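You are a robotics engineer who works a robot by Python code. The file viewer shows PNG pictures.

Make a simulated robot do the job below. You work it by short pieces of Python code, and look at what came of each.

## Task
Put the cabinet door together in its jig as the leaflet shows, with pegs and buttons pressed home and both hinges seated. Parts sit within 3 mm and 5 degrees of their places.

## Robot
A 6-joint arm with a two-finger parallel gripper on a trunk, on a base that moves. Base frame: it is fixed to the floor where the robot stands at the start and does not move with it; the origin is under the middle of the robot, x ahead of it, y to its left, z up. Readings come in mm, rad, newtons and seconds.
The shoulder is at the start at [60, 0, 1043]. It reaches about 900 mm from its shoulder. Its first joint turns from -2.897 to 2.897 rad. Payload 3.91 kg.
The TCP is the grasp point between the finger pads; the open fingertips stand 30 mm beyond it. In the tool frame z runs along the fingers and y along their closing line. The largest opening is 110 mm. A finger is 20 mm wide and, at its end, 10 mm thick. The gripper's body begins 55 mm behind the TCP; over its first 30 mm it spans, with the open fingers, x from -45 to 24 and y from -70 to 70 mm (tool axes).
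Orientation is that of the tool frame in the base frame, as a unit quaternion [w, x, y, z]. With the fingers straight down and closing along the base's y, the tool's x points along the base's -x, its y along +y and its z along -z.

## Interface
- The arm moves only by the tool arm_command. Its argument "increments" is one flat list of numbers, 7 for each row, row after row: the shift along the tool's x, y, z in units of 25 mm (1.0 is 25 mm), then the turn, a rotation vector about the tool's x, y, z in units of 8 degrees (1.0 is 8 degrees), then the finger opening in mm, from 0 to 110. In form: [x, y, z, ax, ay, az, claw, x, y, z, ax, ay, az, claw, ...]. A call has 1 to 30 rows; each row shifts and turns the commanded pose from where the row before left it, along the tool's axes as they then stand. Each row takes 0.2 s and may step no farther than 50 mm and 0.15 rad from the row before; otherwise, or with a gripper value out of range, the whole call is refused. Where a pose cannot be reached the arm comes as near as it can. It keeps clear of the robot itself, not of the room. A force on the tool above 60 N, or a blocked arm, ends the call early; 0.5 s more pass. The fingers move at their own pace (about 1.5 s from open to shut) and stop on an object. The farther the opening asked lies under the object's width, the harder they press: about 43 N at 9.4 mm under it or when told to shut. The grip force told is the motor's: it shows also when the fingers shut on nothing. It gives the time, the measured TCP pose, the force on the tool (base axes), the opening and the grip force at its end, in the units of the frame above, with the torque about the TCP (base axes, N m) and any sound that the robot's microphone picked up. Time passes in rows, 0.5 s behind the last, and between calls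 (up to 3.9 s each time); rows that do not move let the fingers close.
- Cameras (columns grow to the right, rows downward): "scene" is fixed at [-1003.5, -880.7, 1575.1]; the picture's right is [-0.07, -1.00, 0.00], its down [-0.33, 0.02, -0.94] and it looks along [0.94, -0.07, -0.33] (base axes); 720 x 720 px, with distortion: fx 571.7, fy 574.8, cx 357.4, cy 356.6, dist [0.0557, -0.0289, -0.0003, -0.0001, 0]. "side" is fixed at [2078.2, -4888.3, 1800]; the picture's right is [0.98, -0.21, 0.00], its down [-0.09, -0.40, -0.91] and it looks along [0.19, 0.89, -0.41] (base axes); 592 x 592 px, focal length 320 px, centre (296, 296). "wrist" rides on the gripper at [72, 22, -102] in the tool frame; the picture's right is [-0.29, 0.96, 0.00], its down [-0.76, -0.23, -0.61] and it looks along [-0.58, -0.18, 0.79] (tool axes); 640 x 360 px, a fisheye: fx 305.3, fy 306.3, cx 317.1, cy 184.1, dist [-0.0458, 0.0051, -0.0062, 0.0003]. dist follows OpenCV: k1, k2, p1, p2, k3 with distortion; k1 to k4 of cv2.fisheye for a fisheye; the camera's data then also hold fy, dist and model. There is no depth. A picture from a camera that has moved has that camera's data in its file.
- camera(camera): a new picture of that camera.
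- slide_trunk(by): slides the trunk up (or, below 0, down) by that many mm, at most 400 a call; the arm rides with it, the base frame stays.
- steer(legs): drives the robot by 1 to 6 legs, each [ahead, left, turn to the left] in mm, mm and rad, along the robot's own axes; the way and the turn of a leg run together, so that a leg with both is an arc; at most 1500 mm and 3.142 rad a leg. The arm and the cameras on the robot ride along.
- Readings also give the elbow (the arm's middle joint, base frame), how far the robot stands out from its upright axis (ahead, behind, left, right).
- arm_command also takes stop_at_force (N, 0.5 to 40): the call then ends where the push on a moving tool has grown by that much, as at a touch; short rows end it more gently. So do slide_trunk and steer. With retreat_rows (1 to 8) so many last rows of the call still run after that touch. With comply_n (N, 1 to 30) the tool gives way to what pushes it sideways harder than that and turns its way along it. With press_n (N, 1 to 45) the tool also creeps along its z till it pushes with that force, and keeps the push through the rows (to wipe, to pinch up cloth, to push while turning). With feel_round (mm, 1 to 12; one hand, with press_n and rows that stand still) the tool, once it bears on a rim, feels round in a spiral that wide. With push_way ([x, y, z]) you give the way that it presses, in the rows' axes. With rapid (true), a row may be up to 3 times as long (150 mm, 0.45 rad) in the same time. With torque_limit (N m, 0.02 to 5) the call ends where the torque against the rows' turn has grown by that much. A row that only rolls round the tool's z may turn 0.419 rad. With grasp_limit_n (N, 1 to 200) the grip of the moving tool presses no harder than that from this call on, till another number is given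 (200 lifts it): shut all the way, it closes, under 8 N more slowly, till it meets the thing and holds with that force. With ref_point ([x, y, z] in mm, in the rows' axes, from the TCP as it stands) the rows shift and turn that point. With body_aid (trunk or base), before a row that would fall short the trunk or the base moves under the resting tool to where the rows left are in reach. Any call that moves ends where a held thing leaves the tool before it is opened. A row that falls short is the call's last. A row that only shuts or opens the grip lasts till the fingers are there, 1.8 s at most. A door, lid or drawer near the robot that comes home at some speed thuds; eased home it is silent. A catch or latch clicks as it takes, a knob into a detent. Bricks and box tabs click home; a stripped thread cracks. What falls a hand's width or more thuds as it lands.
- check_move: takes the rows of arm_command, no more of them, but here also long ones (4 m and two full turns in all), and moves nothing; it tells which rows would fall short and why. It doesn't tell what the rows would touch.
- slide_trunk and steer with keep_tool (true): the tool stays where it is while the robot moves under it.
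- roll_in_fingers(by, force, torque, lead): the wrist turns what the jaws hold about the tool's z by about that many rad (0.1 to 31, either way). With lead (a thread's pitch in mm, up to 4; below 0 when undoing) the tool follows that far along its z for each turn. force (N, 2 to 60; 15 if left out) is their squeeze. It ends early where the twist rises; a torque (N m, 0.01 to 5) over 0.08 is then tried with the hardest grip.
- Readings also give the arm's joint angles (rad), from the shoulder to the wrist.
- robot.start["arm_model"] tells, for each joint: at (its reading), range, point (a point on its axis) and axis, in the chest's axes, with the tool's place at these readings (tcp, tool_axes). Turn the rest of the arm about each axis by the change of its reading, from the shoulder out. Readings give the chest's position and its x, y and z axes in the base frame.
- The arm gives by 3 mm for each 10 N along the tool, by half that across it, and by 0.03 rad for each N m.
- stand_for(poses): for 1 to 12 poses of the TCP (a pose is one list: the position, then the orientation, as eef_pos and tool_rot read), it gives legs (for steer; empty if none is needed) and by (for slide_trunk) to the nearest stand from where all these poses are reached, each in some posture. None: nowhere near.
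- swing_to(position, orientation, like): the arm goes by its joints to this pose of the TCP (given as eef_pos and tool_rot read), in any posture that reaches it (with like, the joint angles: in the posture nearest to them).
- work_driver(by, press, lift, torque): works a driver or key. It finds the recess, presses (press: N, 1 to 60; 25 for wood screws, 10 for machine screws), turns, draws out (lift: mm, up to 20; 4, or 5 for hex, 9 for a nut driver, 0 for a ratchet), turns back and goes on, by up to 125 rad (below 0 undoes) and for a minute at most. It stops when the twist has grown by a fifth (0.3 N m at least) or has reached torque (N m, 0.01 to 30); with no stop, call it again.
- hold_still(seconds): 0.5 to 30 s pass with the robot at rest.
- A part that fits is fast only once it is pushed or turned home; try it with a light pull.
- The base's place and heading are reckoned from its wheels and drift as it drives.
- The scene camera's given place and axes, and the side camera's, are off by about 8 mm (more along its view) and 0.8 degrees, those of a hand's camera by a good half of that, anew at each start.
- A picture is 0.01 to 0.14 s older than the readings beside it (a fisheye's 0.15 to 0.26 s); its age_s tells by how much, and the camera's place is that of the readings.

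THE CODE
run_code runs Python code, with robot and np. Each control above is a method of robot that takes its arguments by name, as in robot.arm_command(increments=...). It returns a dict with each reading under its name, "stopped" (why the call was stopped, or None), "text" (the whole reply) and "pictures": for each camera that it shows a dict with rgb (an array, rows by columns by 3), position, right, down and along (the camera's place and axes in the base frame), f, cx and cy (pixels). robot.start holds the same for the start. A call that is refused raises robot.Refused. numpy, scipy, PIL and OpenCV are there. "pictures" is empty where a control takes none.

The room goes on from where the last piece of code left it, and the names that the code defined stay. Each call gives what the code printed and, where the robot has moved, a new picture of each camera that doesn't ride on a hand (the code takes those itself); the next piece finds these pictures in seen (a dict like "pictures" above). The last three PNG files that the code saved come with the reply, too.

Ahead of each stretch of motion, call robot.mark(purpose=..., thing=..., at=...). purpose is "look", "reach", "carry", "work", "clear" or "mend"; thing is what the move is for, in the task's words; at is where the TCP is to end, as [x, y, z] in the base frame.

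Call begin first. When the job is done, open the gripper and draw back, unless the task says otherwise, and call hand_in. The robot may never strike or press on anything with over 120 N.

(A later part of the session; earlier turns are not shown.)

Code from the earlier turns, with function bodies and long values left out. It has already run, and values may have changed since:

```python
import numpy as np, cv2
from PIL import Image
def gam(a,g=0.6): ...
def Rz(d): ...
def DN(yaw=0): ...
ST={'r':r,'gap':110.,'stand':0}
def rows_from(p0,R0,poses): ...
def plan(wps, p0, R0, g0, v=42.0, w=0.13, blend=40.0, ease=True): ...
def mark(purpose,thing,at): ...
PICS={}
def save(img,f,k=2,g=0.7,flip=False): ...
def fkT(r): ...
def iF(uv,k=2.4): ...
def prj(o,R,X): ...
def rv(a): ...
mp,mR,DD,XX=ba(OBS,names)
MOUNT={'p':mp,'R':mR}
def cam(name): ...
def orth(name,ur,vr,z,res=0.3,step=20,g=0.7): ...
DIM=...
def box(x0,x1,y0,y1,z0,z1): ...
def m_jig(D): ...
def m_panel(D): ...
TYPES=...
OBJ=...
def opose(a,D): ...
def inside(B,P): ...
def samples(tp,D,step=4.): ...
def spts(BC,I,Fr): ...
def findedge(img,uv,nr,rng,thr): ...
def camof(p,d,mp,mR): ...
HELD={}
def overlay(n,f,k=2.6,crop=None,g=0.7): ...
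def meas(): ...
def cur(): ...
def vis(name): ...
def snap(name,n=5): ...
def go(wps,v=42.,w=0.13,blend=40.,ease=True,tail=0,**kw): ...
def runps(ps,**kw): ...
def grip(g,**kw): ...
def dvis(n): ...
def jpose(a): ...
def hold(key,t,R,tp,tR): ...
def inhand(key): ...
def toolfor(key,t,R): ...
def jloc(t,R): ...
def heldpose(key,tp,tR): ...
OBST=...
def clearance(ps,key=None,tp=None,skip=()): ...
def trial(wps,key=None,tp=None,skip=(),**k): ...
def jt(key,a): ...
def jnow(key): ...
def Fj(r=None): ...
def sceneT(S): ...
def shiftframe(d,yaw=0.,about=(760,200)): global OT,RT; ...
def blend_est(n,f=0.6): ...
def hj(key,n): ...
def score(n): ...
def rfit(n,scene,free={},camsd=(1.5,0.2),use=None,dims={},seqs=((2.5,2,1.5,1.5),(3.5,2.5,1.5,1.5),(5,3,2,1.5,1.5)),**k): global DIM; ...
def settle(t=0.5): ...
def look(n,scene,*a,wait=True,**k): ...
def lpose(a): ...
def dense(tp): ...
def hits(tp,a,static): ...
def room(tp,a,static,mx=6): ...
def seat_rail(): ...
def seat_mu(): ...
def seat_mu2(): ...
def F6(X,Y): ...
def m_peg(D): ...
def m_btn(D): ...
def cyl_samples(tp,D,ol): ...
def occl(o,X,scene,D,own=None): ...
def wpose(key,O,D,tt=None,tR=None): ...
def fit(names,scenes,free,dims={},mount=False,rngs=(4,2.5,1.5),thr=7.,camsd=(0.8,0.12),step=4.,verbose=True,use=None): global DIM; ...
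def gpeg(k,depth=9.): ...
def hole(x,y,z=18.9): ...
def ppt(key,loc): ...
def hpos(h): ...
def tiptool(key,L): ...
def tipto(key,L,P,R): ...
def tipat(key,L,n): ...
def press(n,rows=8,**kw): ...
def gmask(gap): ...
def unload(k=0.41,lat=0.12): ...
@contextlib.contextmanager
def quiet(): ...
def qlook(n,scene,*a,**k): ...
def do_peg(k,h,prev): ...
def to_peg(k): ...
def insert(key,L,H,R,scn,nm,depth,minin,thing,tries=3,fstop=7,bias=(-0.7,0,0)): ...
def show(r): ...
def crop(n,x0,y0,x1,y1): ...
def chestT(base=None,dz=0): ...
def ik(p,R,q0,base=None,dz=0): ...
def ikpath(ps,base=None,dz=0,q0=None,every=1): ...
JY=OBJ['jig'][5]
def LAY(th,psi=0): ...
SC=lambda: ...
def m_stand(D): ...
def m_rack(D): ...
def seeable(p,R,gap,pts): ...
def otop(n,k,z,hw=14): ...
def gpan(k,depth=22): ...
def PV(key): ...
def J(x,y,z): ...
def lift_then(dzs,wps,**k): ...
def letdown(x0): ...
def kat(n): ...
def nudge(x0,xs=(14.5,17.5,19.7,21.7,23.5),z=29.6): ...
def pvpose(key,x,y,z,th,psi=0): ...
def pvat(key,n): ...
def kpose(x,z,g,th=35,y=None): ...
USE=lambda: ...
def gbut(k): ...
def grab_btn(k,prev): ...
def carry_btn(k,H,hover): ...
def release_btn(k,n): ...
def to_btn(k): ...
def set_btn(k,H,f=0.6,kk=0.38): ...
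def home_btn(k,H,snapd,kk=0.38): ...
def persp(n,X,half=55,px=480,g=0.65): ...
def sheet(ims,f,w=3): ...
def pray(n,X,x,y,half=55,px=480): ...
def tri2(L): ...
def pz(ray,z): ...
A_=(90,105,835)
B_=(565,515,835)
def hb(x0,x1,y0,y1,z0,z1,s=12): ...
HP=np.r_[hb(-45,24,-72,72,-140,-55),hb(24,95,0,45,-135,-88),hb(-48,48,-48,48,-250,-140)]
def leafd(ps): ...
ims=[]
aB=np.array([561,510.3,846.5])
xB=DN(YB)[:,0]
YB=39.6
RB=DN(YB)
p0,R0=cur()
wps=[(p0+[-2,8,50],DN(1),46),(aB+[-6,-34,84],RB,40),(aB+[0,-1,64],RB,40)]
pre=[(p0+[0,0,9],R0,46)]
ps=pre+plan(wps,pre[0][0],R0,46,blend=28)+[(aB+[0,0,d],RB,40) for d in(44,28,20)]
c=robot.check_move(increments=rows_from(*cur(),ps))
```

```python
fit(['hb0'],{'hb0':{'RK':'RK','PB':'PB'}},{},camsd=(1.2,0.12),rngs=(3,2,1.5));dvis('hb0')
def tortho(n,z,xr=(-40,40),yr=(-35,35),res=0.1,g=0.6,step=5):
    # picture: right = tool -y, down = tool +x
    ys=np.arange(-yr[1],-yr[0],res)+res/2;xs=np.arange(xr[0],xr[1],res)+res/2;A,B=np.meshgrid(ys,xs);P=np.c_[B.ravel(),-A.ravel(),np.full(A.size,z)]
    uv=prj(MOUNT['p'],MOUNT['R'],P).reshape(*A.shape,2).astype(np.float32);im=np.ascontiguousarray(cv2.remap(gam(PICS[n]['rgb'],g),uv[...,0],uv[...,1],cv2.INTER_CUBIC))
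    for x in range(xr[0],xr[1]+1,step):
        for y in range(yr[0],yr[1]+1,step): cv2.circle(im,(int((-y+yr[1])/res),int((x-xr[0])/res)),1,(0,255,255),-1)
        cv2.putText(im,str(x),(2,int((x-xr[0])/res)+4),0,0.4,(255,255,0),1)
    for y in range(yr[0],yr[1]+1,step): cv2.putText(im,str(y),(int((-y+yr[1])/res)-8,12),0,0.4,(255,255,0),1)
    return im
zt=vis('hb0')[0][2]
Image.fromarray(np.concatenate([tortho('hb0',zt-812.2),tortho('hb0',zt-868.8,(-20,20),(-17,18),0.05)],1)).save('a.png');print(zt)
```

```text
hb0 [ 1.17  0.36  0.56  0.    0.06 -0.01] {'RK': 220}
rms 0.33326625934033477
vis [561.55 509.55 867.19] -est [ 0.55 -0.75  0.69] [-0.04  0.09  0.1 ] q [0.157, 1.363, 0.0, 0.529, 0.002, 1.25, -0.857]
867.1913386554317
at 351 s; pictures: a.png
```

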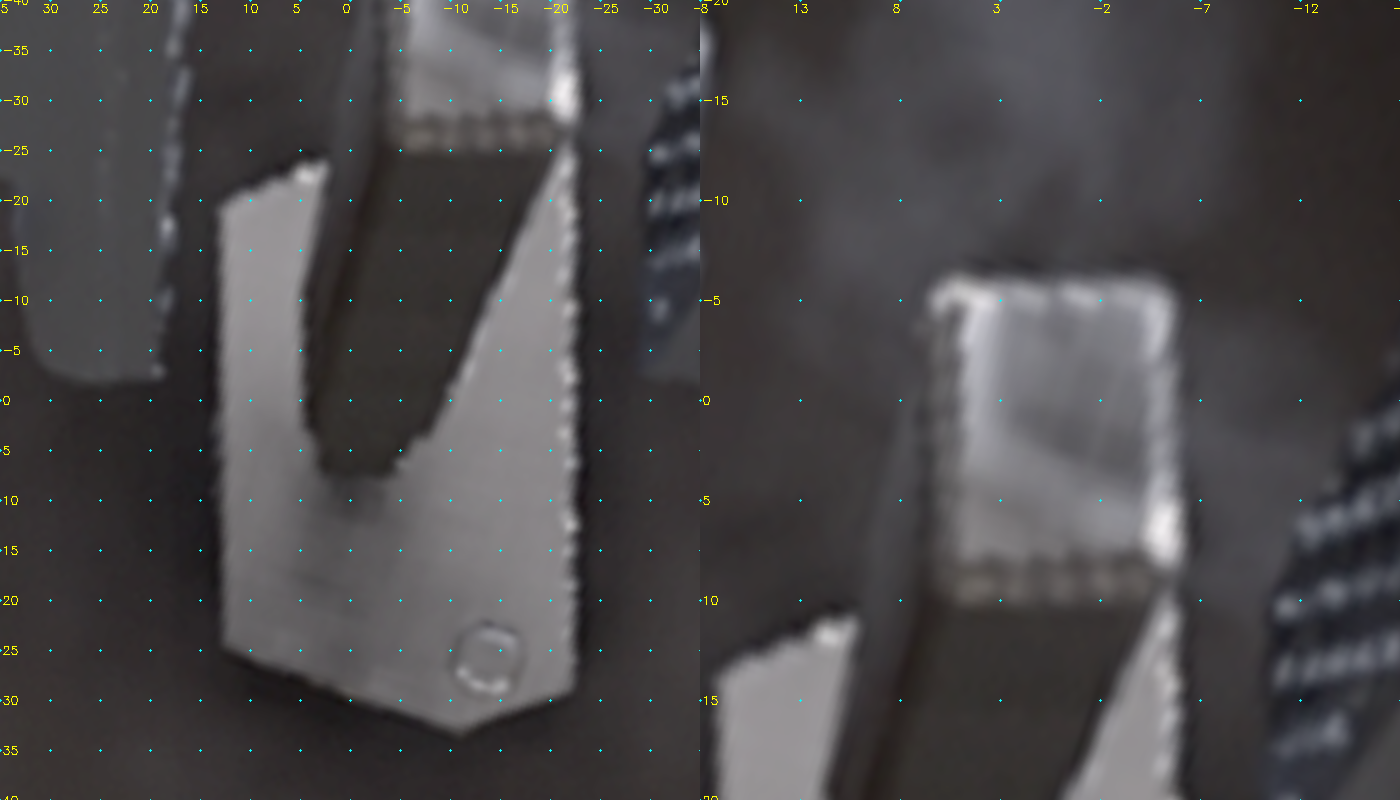

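```python
t,R=vis('hb0');aB=t+R@np.array([2.1,0.8,21.0]);RB=DN(39.6+0.1+0.45);print(aB)
blend_est('hb0',0.75)
go([(aB,RB,40)],v=8);grip(0)
snap('hb1');fit(['hb1'],{'hb1':{'RK':'RK'}},{},camsd=(1.2,0.12),rngs=(3,2,1.5));dvis('hb1')
zt=vis('hb1')[0][2];print(zt-812.2)
Image.fromarray(tortho('hb1',zt-812.2,res=0.08)).save('a.png');save(PICS['hb1']['rgb'],'b.png',2.6,flip=True,g=0.6)
```

```text
[562.24 507.41 846.19]
t 352.7 TCP [560.4 509.  845.8] eul [-0.1 -0.2 40.3] F [-0.1  0.1  0.1] Tq [-0.01  0.02 -0.01] gap 40.6 0.0 stop 
   meas-target [-1.8   1.54 -0.39] [ 0.11 -0.23  0.15] rows 4
t 353.7 TCP [560.3 508.4 845.8] eul [-0.2 -0.2 40.3] F [-0.4 -0.1 -0.3] Tq [ 0.01  0.01 -0.03] gap 13.9 42.8 stop 
   meas-target [-1.93  0.97 -0.39] [-0.01 -0.23  0.15] rows 1
hb1 [ 1.04 -0.37  0.75 -0.02  0.03  0.04] {'RK': 237}
rms 0.36865862238542674
vis [562.   507.45 846.78] -est [-0.24  0.04  0.59] [ 0.06 -0.22  0.15] q [0.155, 1.388, 0.0, 0.541, -0.003, 1.21, -0.862]
34.58002959113594
at 354 s; pictures: scene, side, a.png, b.png
```

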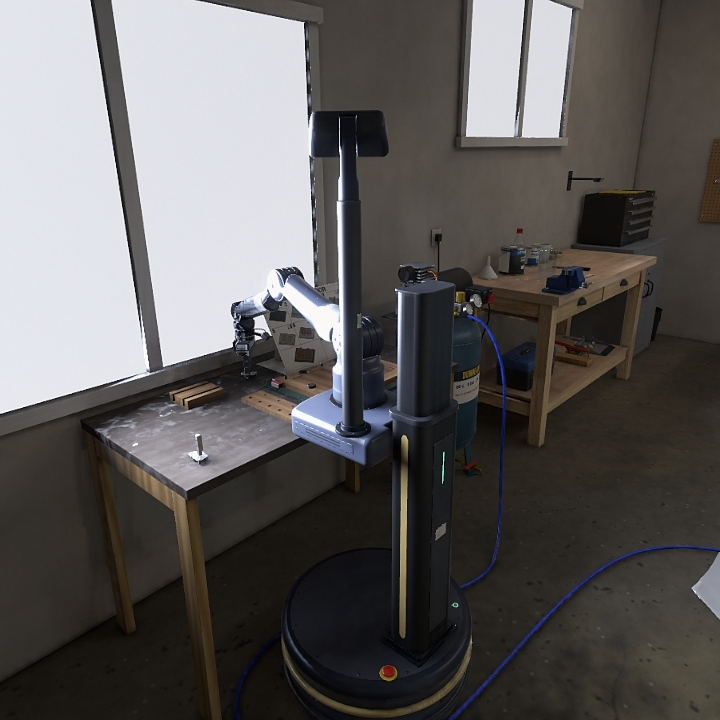

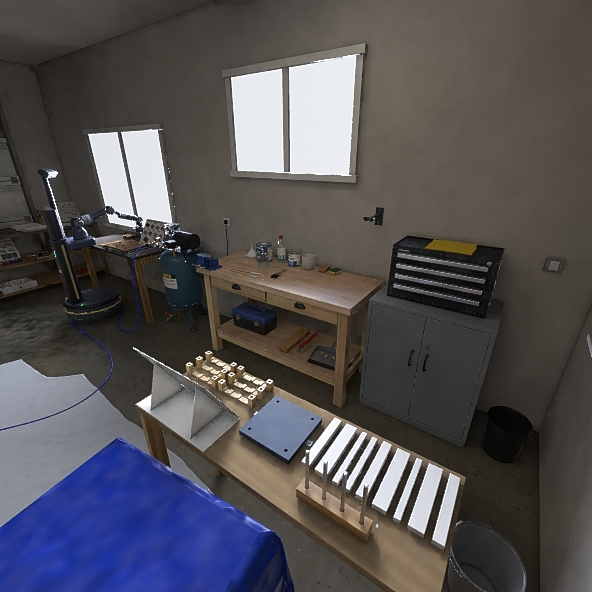

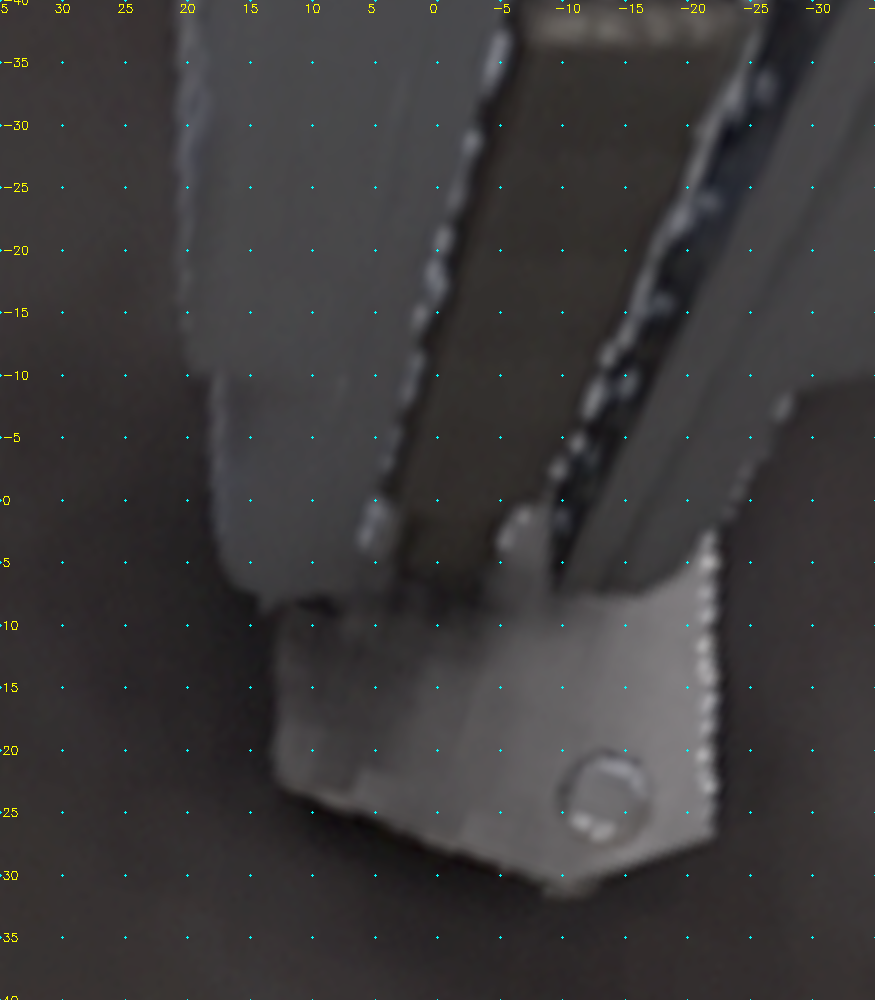

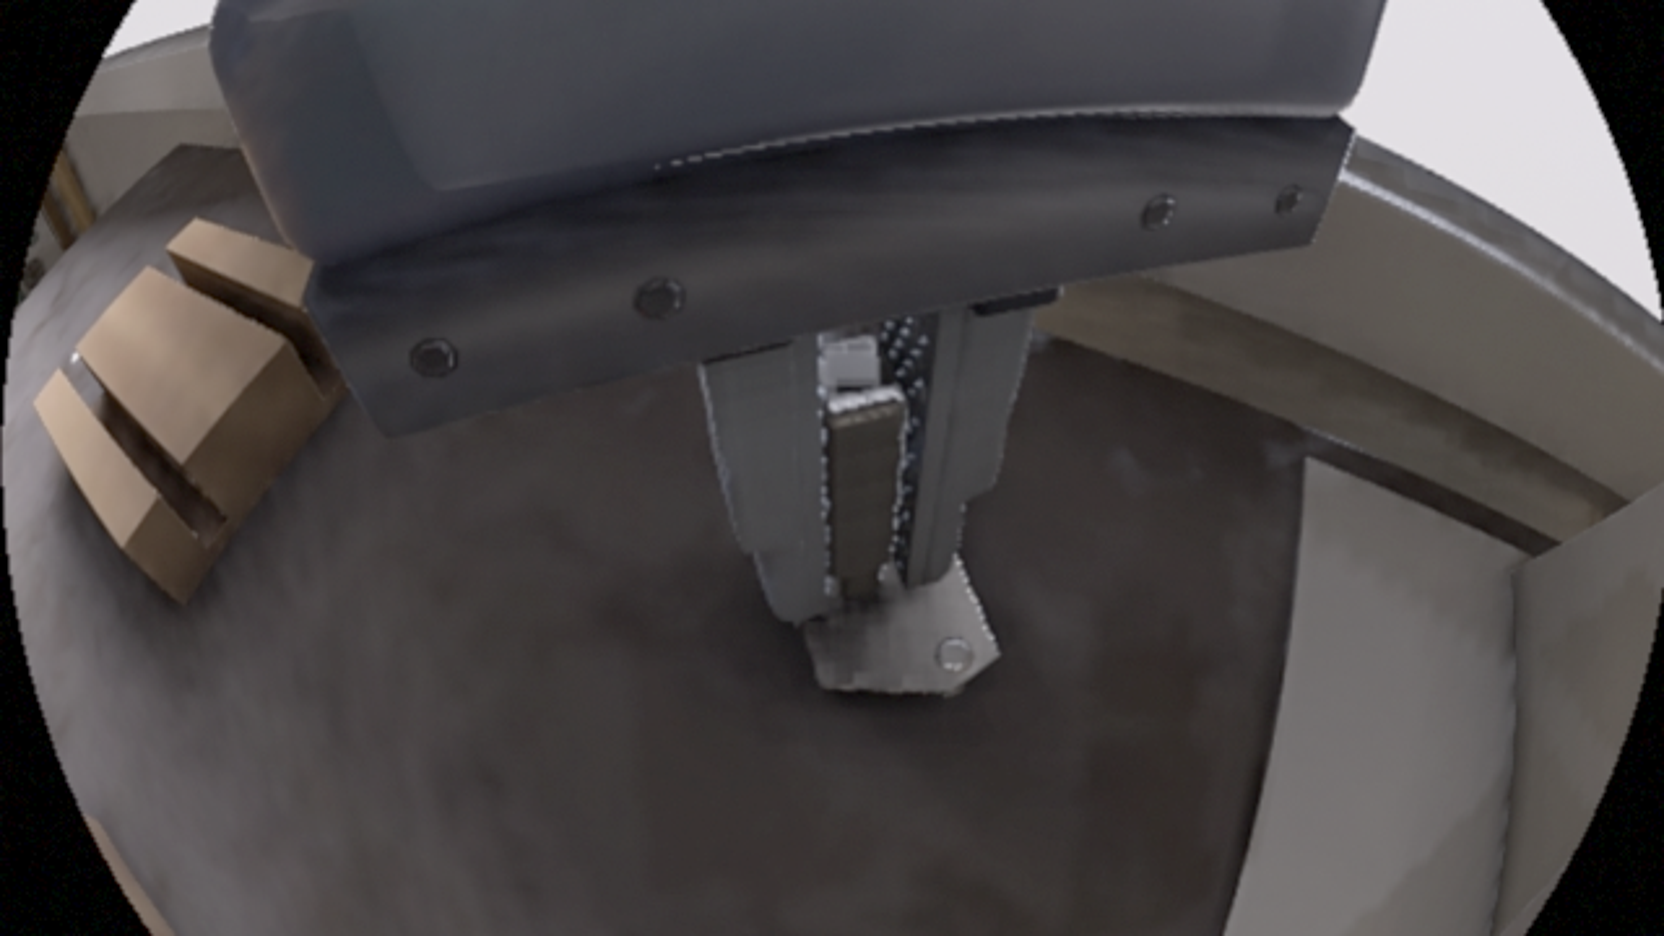

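```python
def m_hinge(D): return [box(-22,22,-17.5,17.5,0,2),box(-7.5,7.5,-1.5,10.5,12,58.6),box(-28,28,-17.5,-2,-11.8,0),box(-12,12,-12,17,-11.8,0)],[]
TYPES['HA']=m_hinge;TYPES['HB']=m_hinge
k='@HB';HELD[k]=np.diag([-1.,1,-1]);OBJ[k]=[0.1,-4.2,36.6,0,0,0]
CH=[ppt('#HS',[s*87.5,-DIM['cy'],DIM['T']]) for s in(-1,1)];print(CH)
def hpose(key,H,dz,d=(0,0),yaw=0): return toolfor(key,H+[d[0],d[1],dz],Rz(JY+yaw))
ST['est']=vis('hb1');p0,R0=cur();end=hpose(k,CH[0],20)
wps=[(p0+[-4,-10,52],R0),((566,385,915),DN(-10)),((660,335,915),DN(-55)),(end[0]+[-30,0,20],DN(-88)),end]
ps=lift_then((8,),wps,v=40,w=0.135,blend=30);clearance(ps,k,'HB');print(leafd(ps));ikpath(ps,every=3);print(robot.check_move(increments=rows_from(*cur(),ps))['text'])
print([int(heldpose(k,p,R)[0][2]-11.8) for p,R,g in ps])
```

```text
[array([848.22, 324.49, 829.11]), array([673.25, 327.4 , 829.11])]
clearance {'hingeA': (421, 9), 'pegs': (87, 8), 'rack': (116, 0), 'frame': (0, 20), 'sill': (41, 0), 'window': (47, 0), 'chest': (296, 15), 'armbase': (345, 12), 'leaflet': (29, 3)}
[33, 33, 31, 27, 33, 36, 35, 44, 60, 76, 84, 85, 79, 68, 61, 63, 64, 66, 69, 66, 62]
0 [562. 507. 855.] [ 0.16  1.37  0.55 -0.    1.22 -0.87] err 0.0 dq 0.02 wrist [ 561.  507. 1060.] elbow [ 511.  206. 1203.]
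3 [560. 473. 902.] [ 0.17  1.18  0.79 -0.    1.16 -0.68] err 0.0 dq 0.13 wrist [ 559.  473. 1107.] elbow [ 508.  181. 1268.]
6 [563. 422. 910.] [ 0.19  1.04  1.06 -0.    1.04 -0.31] err 0.0 dq 0.12 wrist [ 563.  422. 1115.] elbow [ 510.  154. 1311.]
9 [580. 379. 915.] [0.23 0.95 1.24 0.   0.95 0.04] err 0.0 dq 0.11 wrist [ 580.  379. 1120.] elbow [ 519.  130. 1339.]
12 [626. 353. 915.] [0.33 0.92 1.29 0.   0.93 0.34] err 0.0 dq 0.1 wrist [ 626.  353. 1120.] elbow [ 543.  117. 1346.]
15 [690. 334. 913.] [0.46 0.94 1.26 0.   0.94 0.61] err 0.0 dq 0.07 wrist [ 690.  334. 1118.] elbow [ 577.  107. 1341.]
18 [799. 329. 907.] [0.63 1.07 1.01 0.   1.06 0.83] err 0.0 dq 0.1 wrist [ 799.  330. 1112.] elbow [ 634.  106. 1303.]
20 [848. 329. 886.] [0.69 1.18 0.85 0.   1.11 0.89] err 0.0 dq 0.05 wrist [ 848.  329. 1091.] elbow [ 663.  109. 1267.]
every row is in reach
[806, 827, 849, 853, 856, 858, 861, 863, 865, 866, 866, 866, 866, 866, 866, 864, 862, 860, 858, 847, 837]
at 354 s; pictures: scene, side
```

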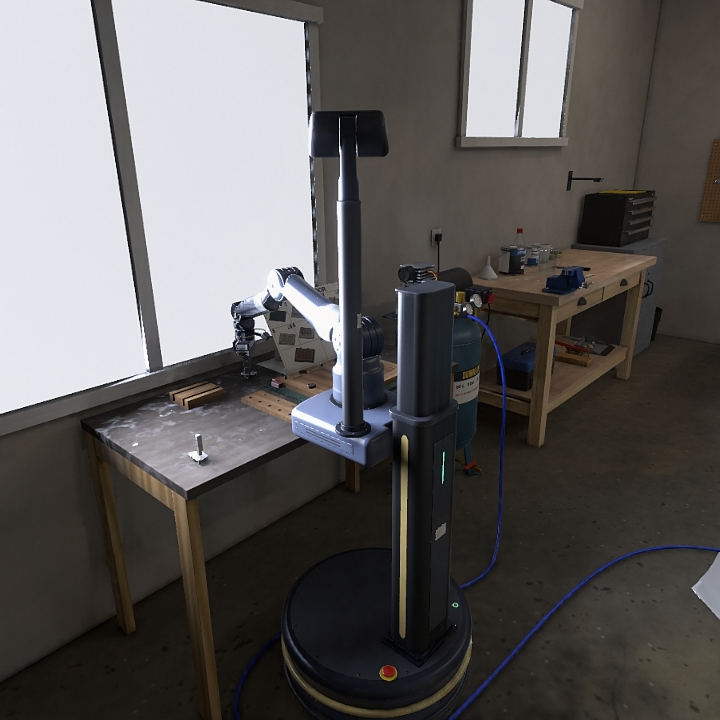

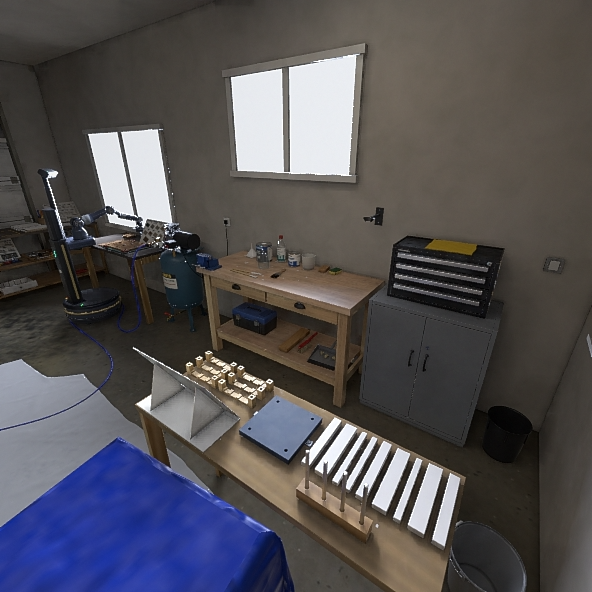

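```python
wps=[(p0+[-10,-10,52],R0),((560,385,915),DN(-10)),((660,335,915),DN(-55)),(end[0]+[-26,0,22],DN(-89)),end]
ps=lift_then((8,),wps,v=38,w=0.135,blend=30);print(min(leafd(ps)))
mark('carry','a hinge',hpose(k,CH[0],0)[0]);runps(ps)
scn={**SC(),'HB':k}
look('hb2',scn,camsd=(2.5,0.25),use=USE(),seqs=((6,4,2.5,1.5,1.5),(4,2.5,1.5,1.5),(2.5,2,1.5,1.5)))
print(heldpose(k,*vis('hb2'))[0]-CH[0])
Image.fromarray(np.concatenate([tortho('hb2',34.6,(-10,50),(-30,25),res=0.08),tortho('hb2',vis('hb2')[0][2]-829.1,(-10,50),(-30,25),res=0.08)],1)).save('b.png')
t,R=vis('hb2');print([R.T@(ppt('#HS',[x,y,DIM['T']])-t) for x,y in((-87.5,-DIM['cy']),(-63.5,-DIM['hy']))])
```

```text
33
t 358.4 TCP [844.6 329.2 884.7] eul [  0.3  -0.  -90.8] F [-0.2 -0.1 -0.3] Tq [-0.    0.01  0.  ] gap 13.9 43.1 stop 
   meas-target [-3.75  0.47 -1.01] [-0.02 -0.26  0.17] rows 21
hb2 [ 0.27  1.95 -0.65 -0.29 -0.11 -0.01] {'jig': 58, 'PS': 72, 'HS': 29, 'LR': 46, 'MU': 107, 'g3': 22, 'g4': 5, 'k0': 29, 'k1': 62, 'k2': 69}
rms 0.32319332711477966 score 0.597
vis [844.96 330.7  883.79] -est [-3.44  2.01 -1.92] [-0.4  -0.13  0.05] q [0.684, 1.182, 0.0, 0.857, -0.002, 1.103, 0.895]
   held in jig frame [ 84.11 129.98  36.97  -0.4   -0.14   0.05]
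[-3.35  1.75 18.11]
[array([-3.23, -5.78, 54.73]), array([ 20.78, -15.3 ,  54.74])]
at 359 s; pictures: scene, side, a.png, b.png
```

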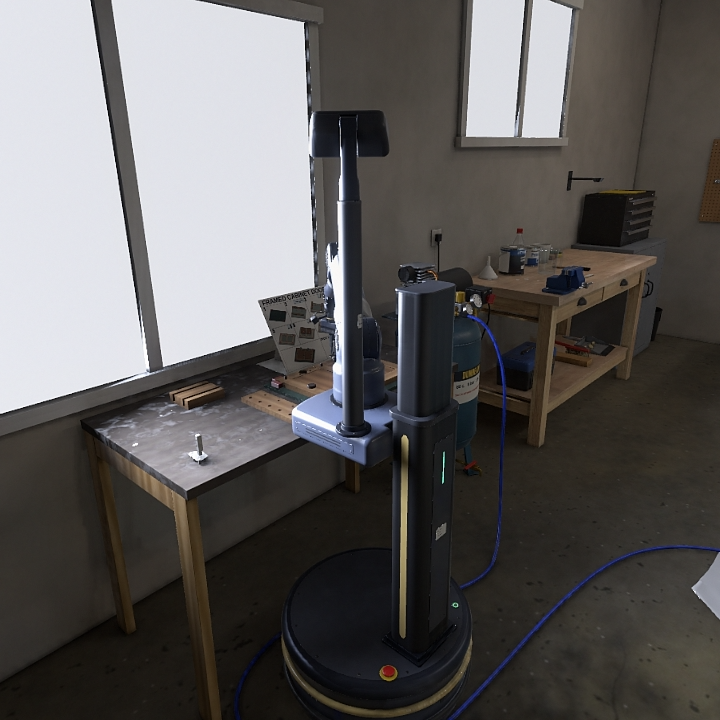

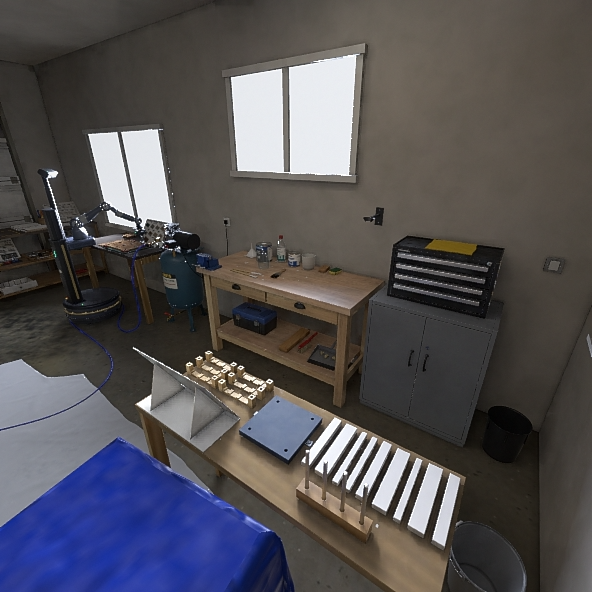

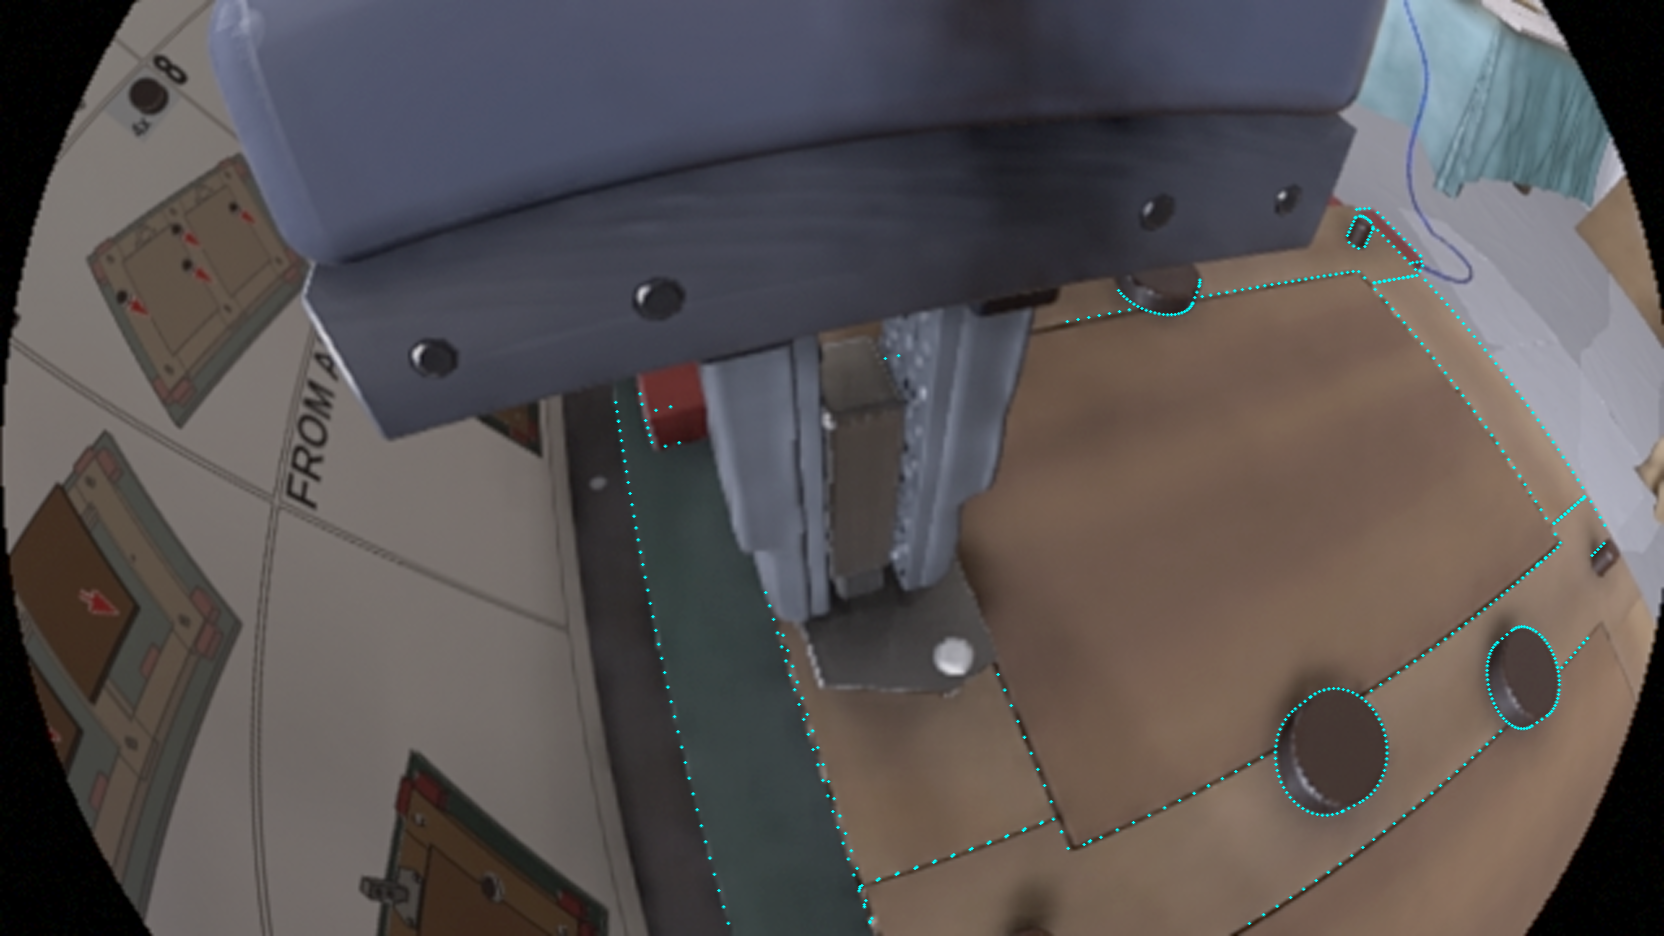

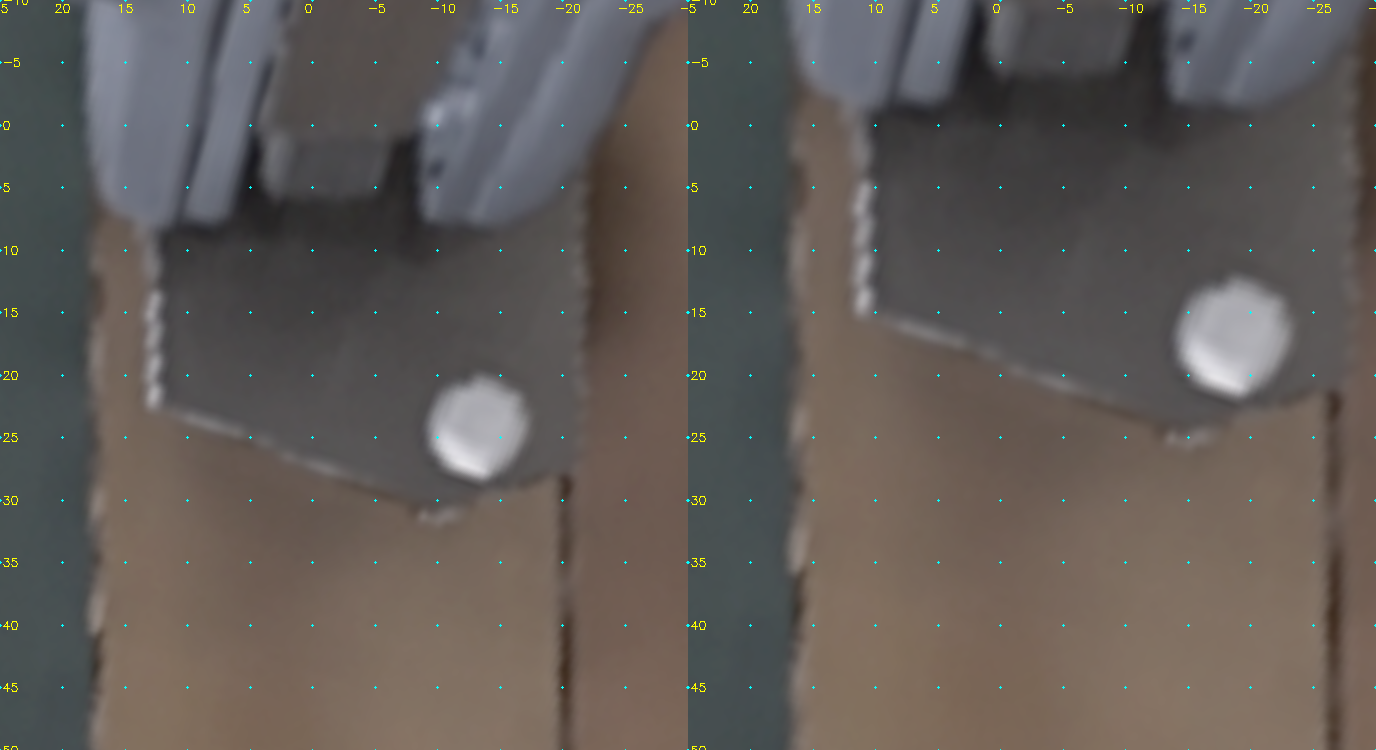

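```python
OBJ[k]=[0.25,-3.9,36.6,0,0,0]
blend_est('hb2',0.7)
go([hpose(k,CH[0],14.6)],v=2.5,ease=False,stop_at_force=5)
look('hb3',scn,use=USE(),wait=True,f=None);print(heldpose(k,*vis('hb3'))[0]-CH[0])
t,R=vis('hb3');print([R.T@(ppt('#HS',[x,y,DIM['T']])-t) for x,y in((-87.5,-DIM['cy']),(-63.5,-DIM['hy']),(-40,-25.1),(-40,17.1),(-25.2,0))])
Image.fromarray(tortho('hb3',t[2]-829.1,(-10,75),(-35,25),res=0.08)).save('b.png')
```

```text
t 360.0 TCP [850.5 327.6 880.2] eul [ -0.3   0.2 -90.9] F [ 0.3 -0.3 -0.3] Tq [-0.01  0.01  0.  ] gap 13.9 42.8 stop 
   meas-target [ 1.99 -0.78 -0.11] [0.23 0.34 0.07] rows 3
hb3 [-0.34  1.53 -0.55 -0.25 -0.1  -0.  ] {'jig': 60, 'PS': 75, 'HS': 27, 'LR': 46, 'MU': 97, 'g3': 22, 'g4': 1, 'k0': 28, 'k1': 62, 'k2': 67}
rms 0.3364582007785522 score 0.582
vis [849.43 328.61 879.45] -est [ 0.89  0.22 -0.86] [-0.03  0.24  0.09] q [0.695, 1.192, 0.0, 0.85, 0.007, 1.1, 0.881]
   held in jig frame [ 88.23 128.48  32.6   -0.04   0.24   0.09]
[ 0.74  0.19 13.74]
[array([ 0.93, -4.1 , 50.34]), array([ 24.95, -13.6 ,  50.45]), array([48.39, 17.47, 50.53]), array([ 48.47, -24.73,  50.55]), array([63.24, -7.6 , 50.6 ])]
at 360 s; pictures: scene, side, b.png
```

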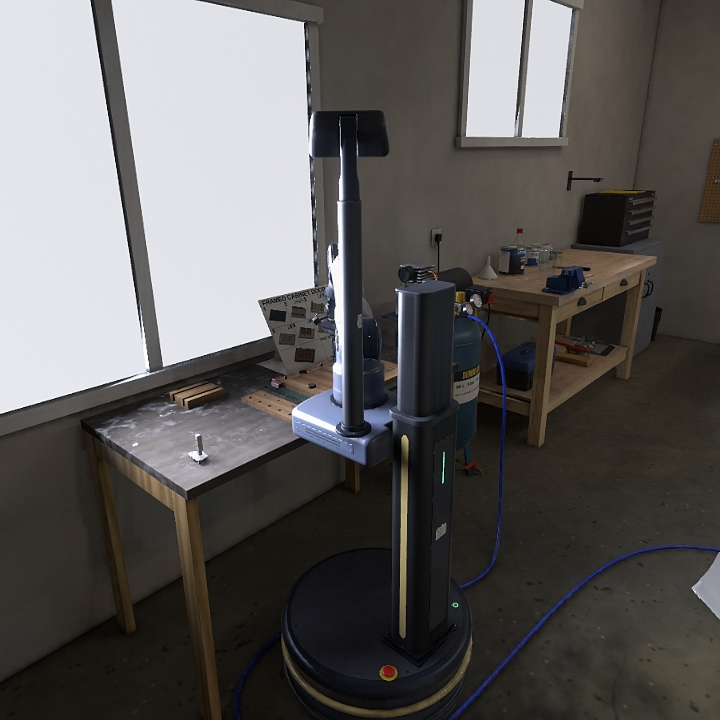

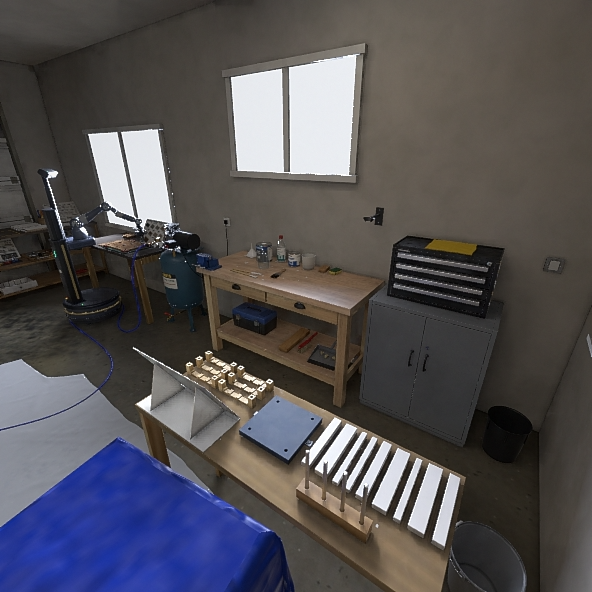

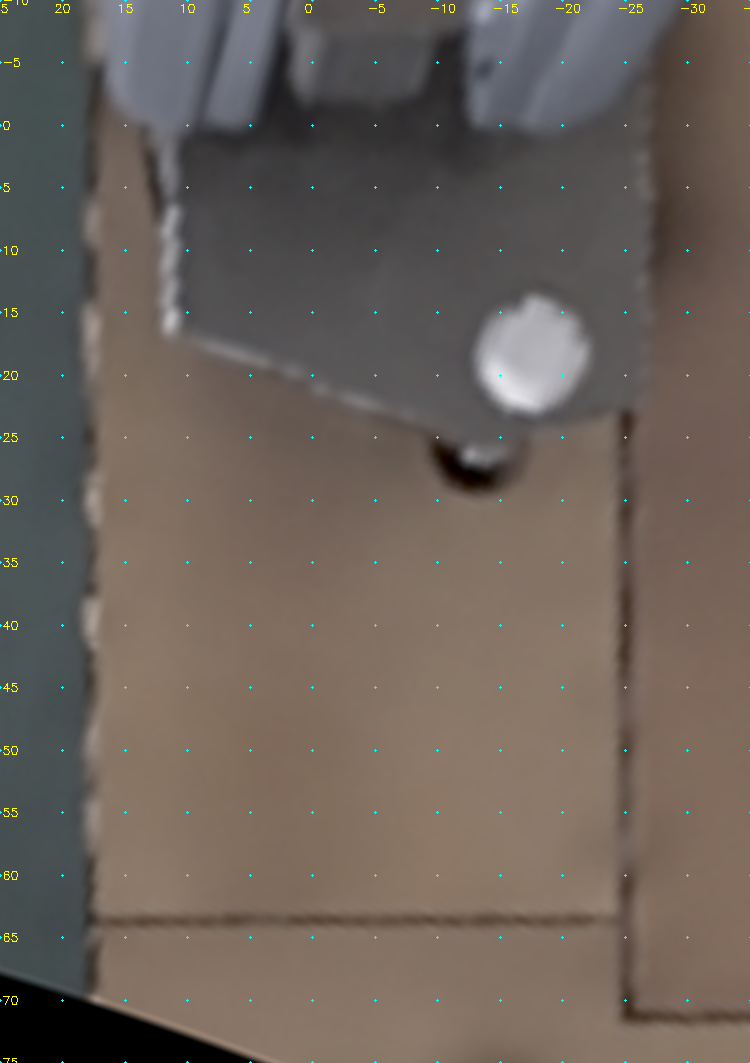

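```python
mark('work','a hinge',hpose(k,CH[0],0)[0])
r=go([hpose(k,CH[0],13.0,(-0.3,0.2)),hpose(k,CH[0],-2,(-0.3,0.2))],v=2.2,blend=0.3,ease=False,stop_at_force=7)
look('hb4',scn,use=USE(),wait=False);print(heldpose(k,*vis('hb4'))[0]-CH[0])
```

```text
t 362.3 TCP [849.5 327.3 865.9] eul [ -0.    0.1 -90.9] F [-0.5 -1.6  2.9] Tq [-0.04 -0.06 -0.02] gap 13.9 43.1 stop 
   meas-target [ 1.3  -1.28  2.19] [0.11 0.04 0.07] rows 8
hb4 [-0.36  0.61  0.4  -0.19  0.01  0.02] {'jig': 47, 'PS': 72, 'HS': 27, 'LR': 26, 'MU': 92, 'g3': 22, 'k0': 4, 'k1': 62, 'k2': 45}
rms 0.33758735946770724 score 0.565
vis [848.28 328.07 866.19] -est [ 0.04 -0.52  2.48] [-0.05  0.14  0.12] q [0.693, 1.215, 0.0, 0.852, 0.003, 1.075, 0.885]
   held in jig frame [ 87.15 127.92  19.34  -0.05   0.14   0.12]
[-0.34 -0.35  0.48]
at 362 s; pictures: scene, side, a.png
```

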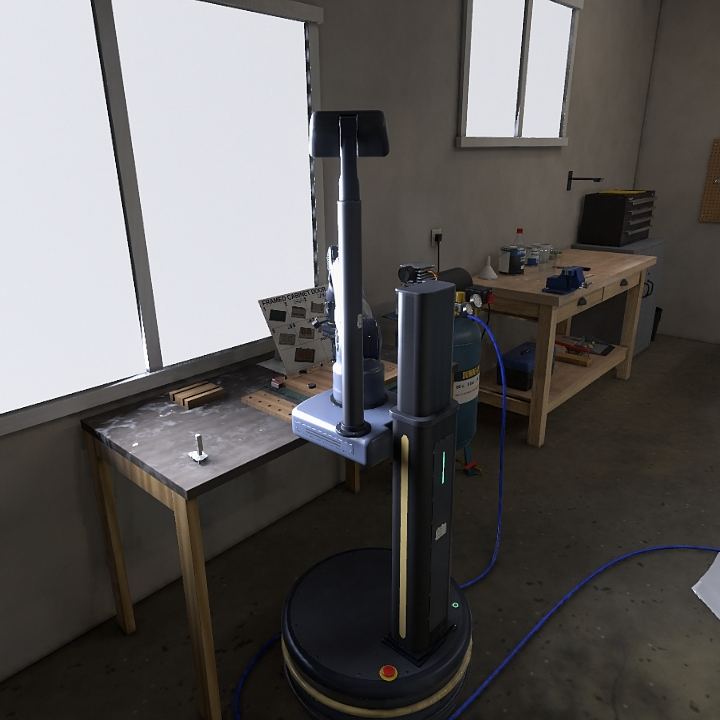

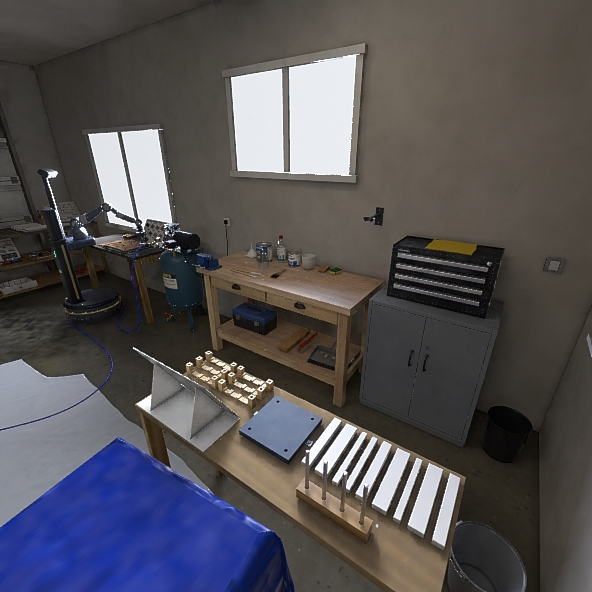

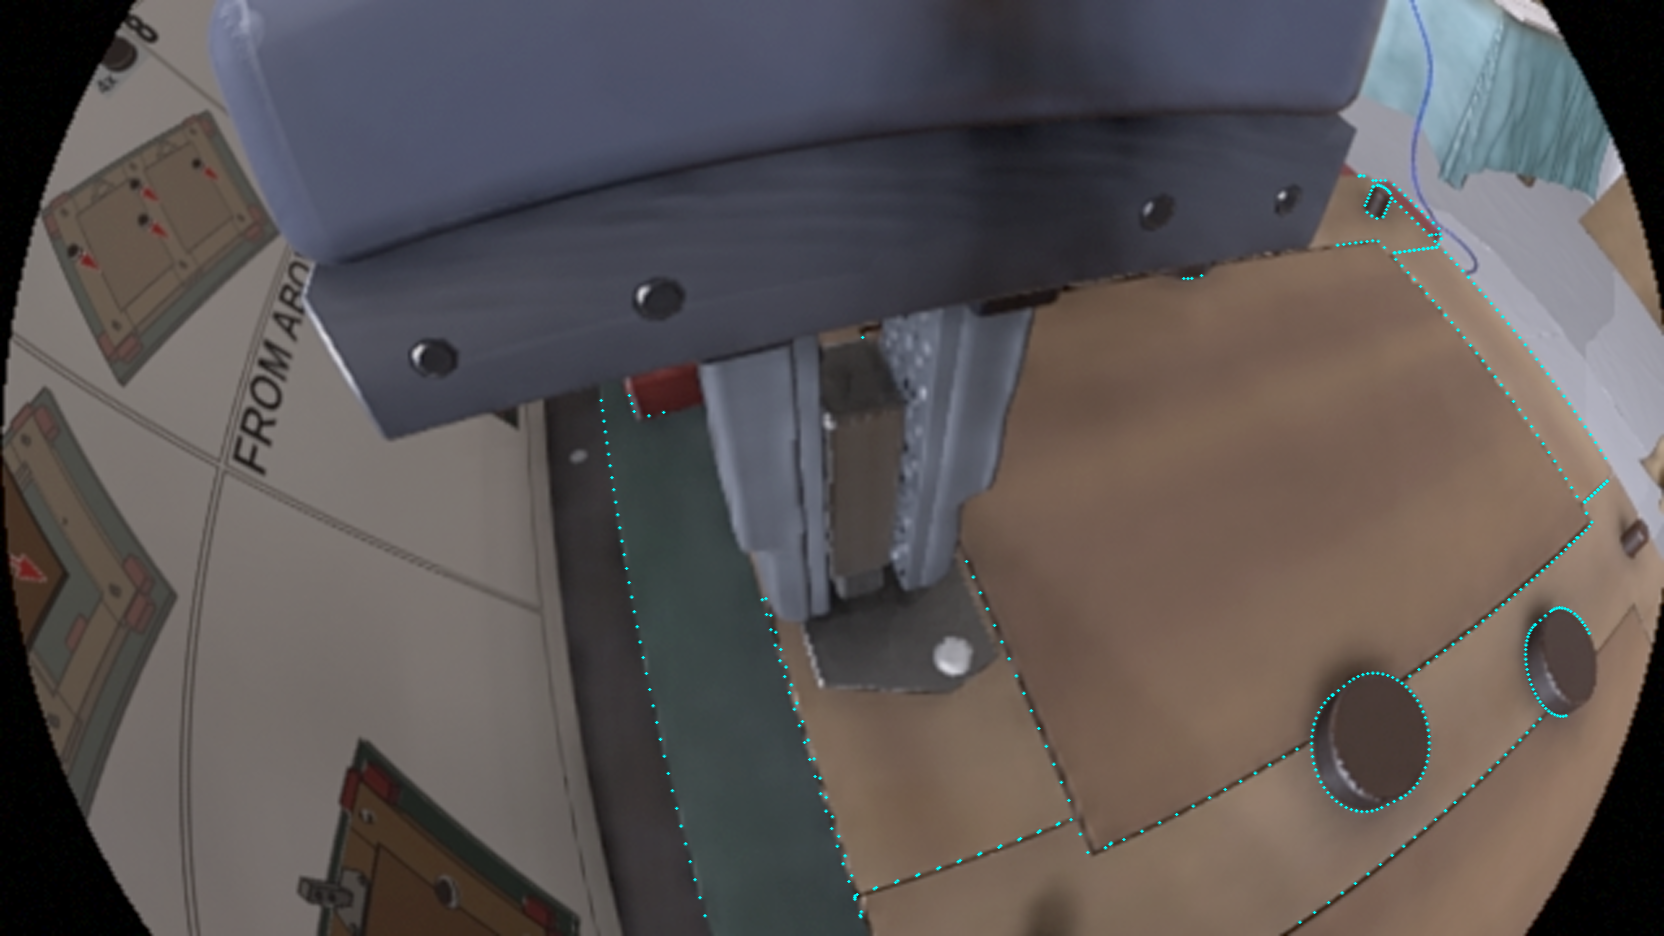

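```python
r=press(30,6)
look('hb5',scn,use=USE(),wait=False);print(heldpose(k,*vis('hb5'))[0]-CH[0])
Image.fromarray(np.concatenate([tortho(n,34.6,(-10,50),(-30,25),res=0.08) for n in('hb4','hb5')],1)).save('b.png')
```

```text
t 363.7 TCP [849.5 327.5 865.7] eul [ -0.    0.1 -90.9] F [-3.  -3.2 28.2] Tq [-0.28  0.08 -0.01] gap 13.9 43.0 stop 
   meas-target [ 1.26 -0.61 -0.49] [ 0.15 -0.1  -0.05] rows 6
hb5 [-0.32  0.8  -0.3  -0.3  -0.05 -0.  ] {'jig': 48, 'PS': 72, 'HS': 38, 'LR': 25, 'MU': 93, 'g3': 21, 'k1': 63, 'k2': 43}
rms 0.3487879654154394 score 0.565
vis [848.25 328.41 865.27] -est [-1.29  0.96 -0.43] [-0.29 -0.    0.04] q [0.693, 1.223, 0.0, 0.84, 0.002, 1.08, 0.887]
   held in jig frame [ 87.18 128.18  18.43  -0.18   0.04   0.1 ]
[-0.31 -0.09 -0.43]
at 364 s; pictures: scene, side, a.png, b.png
```

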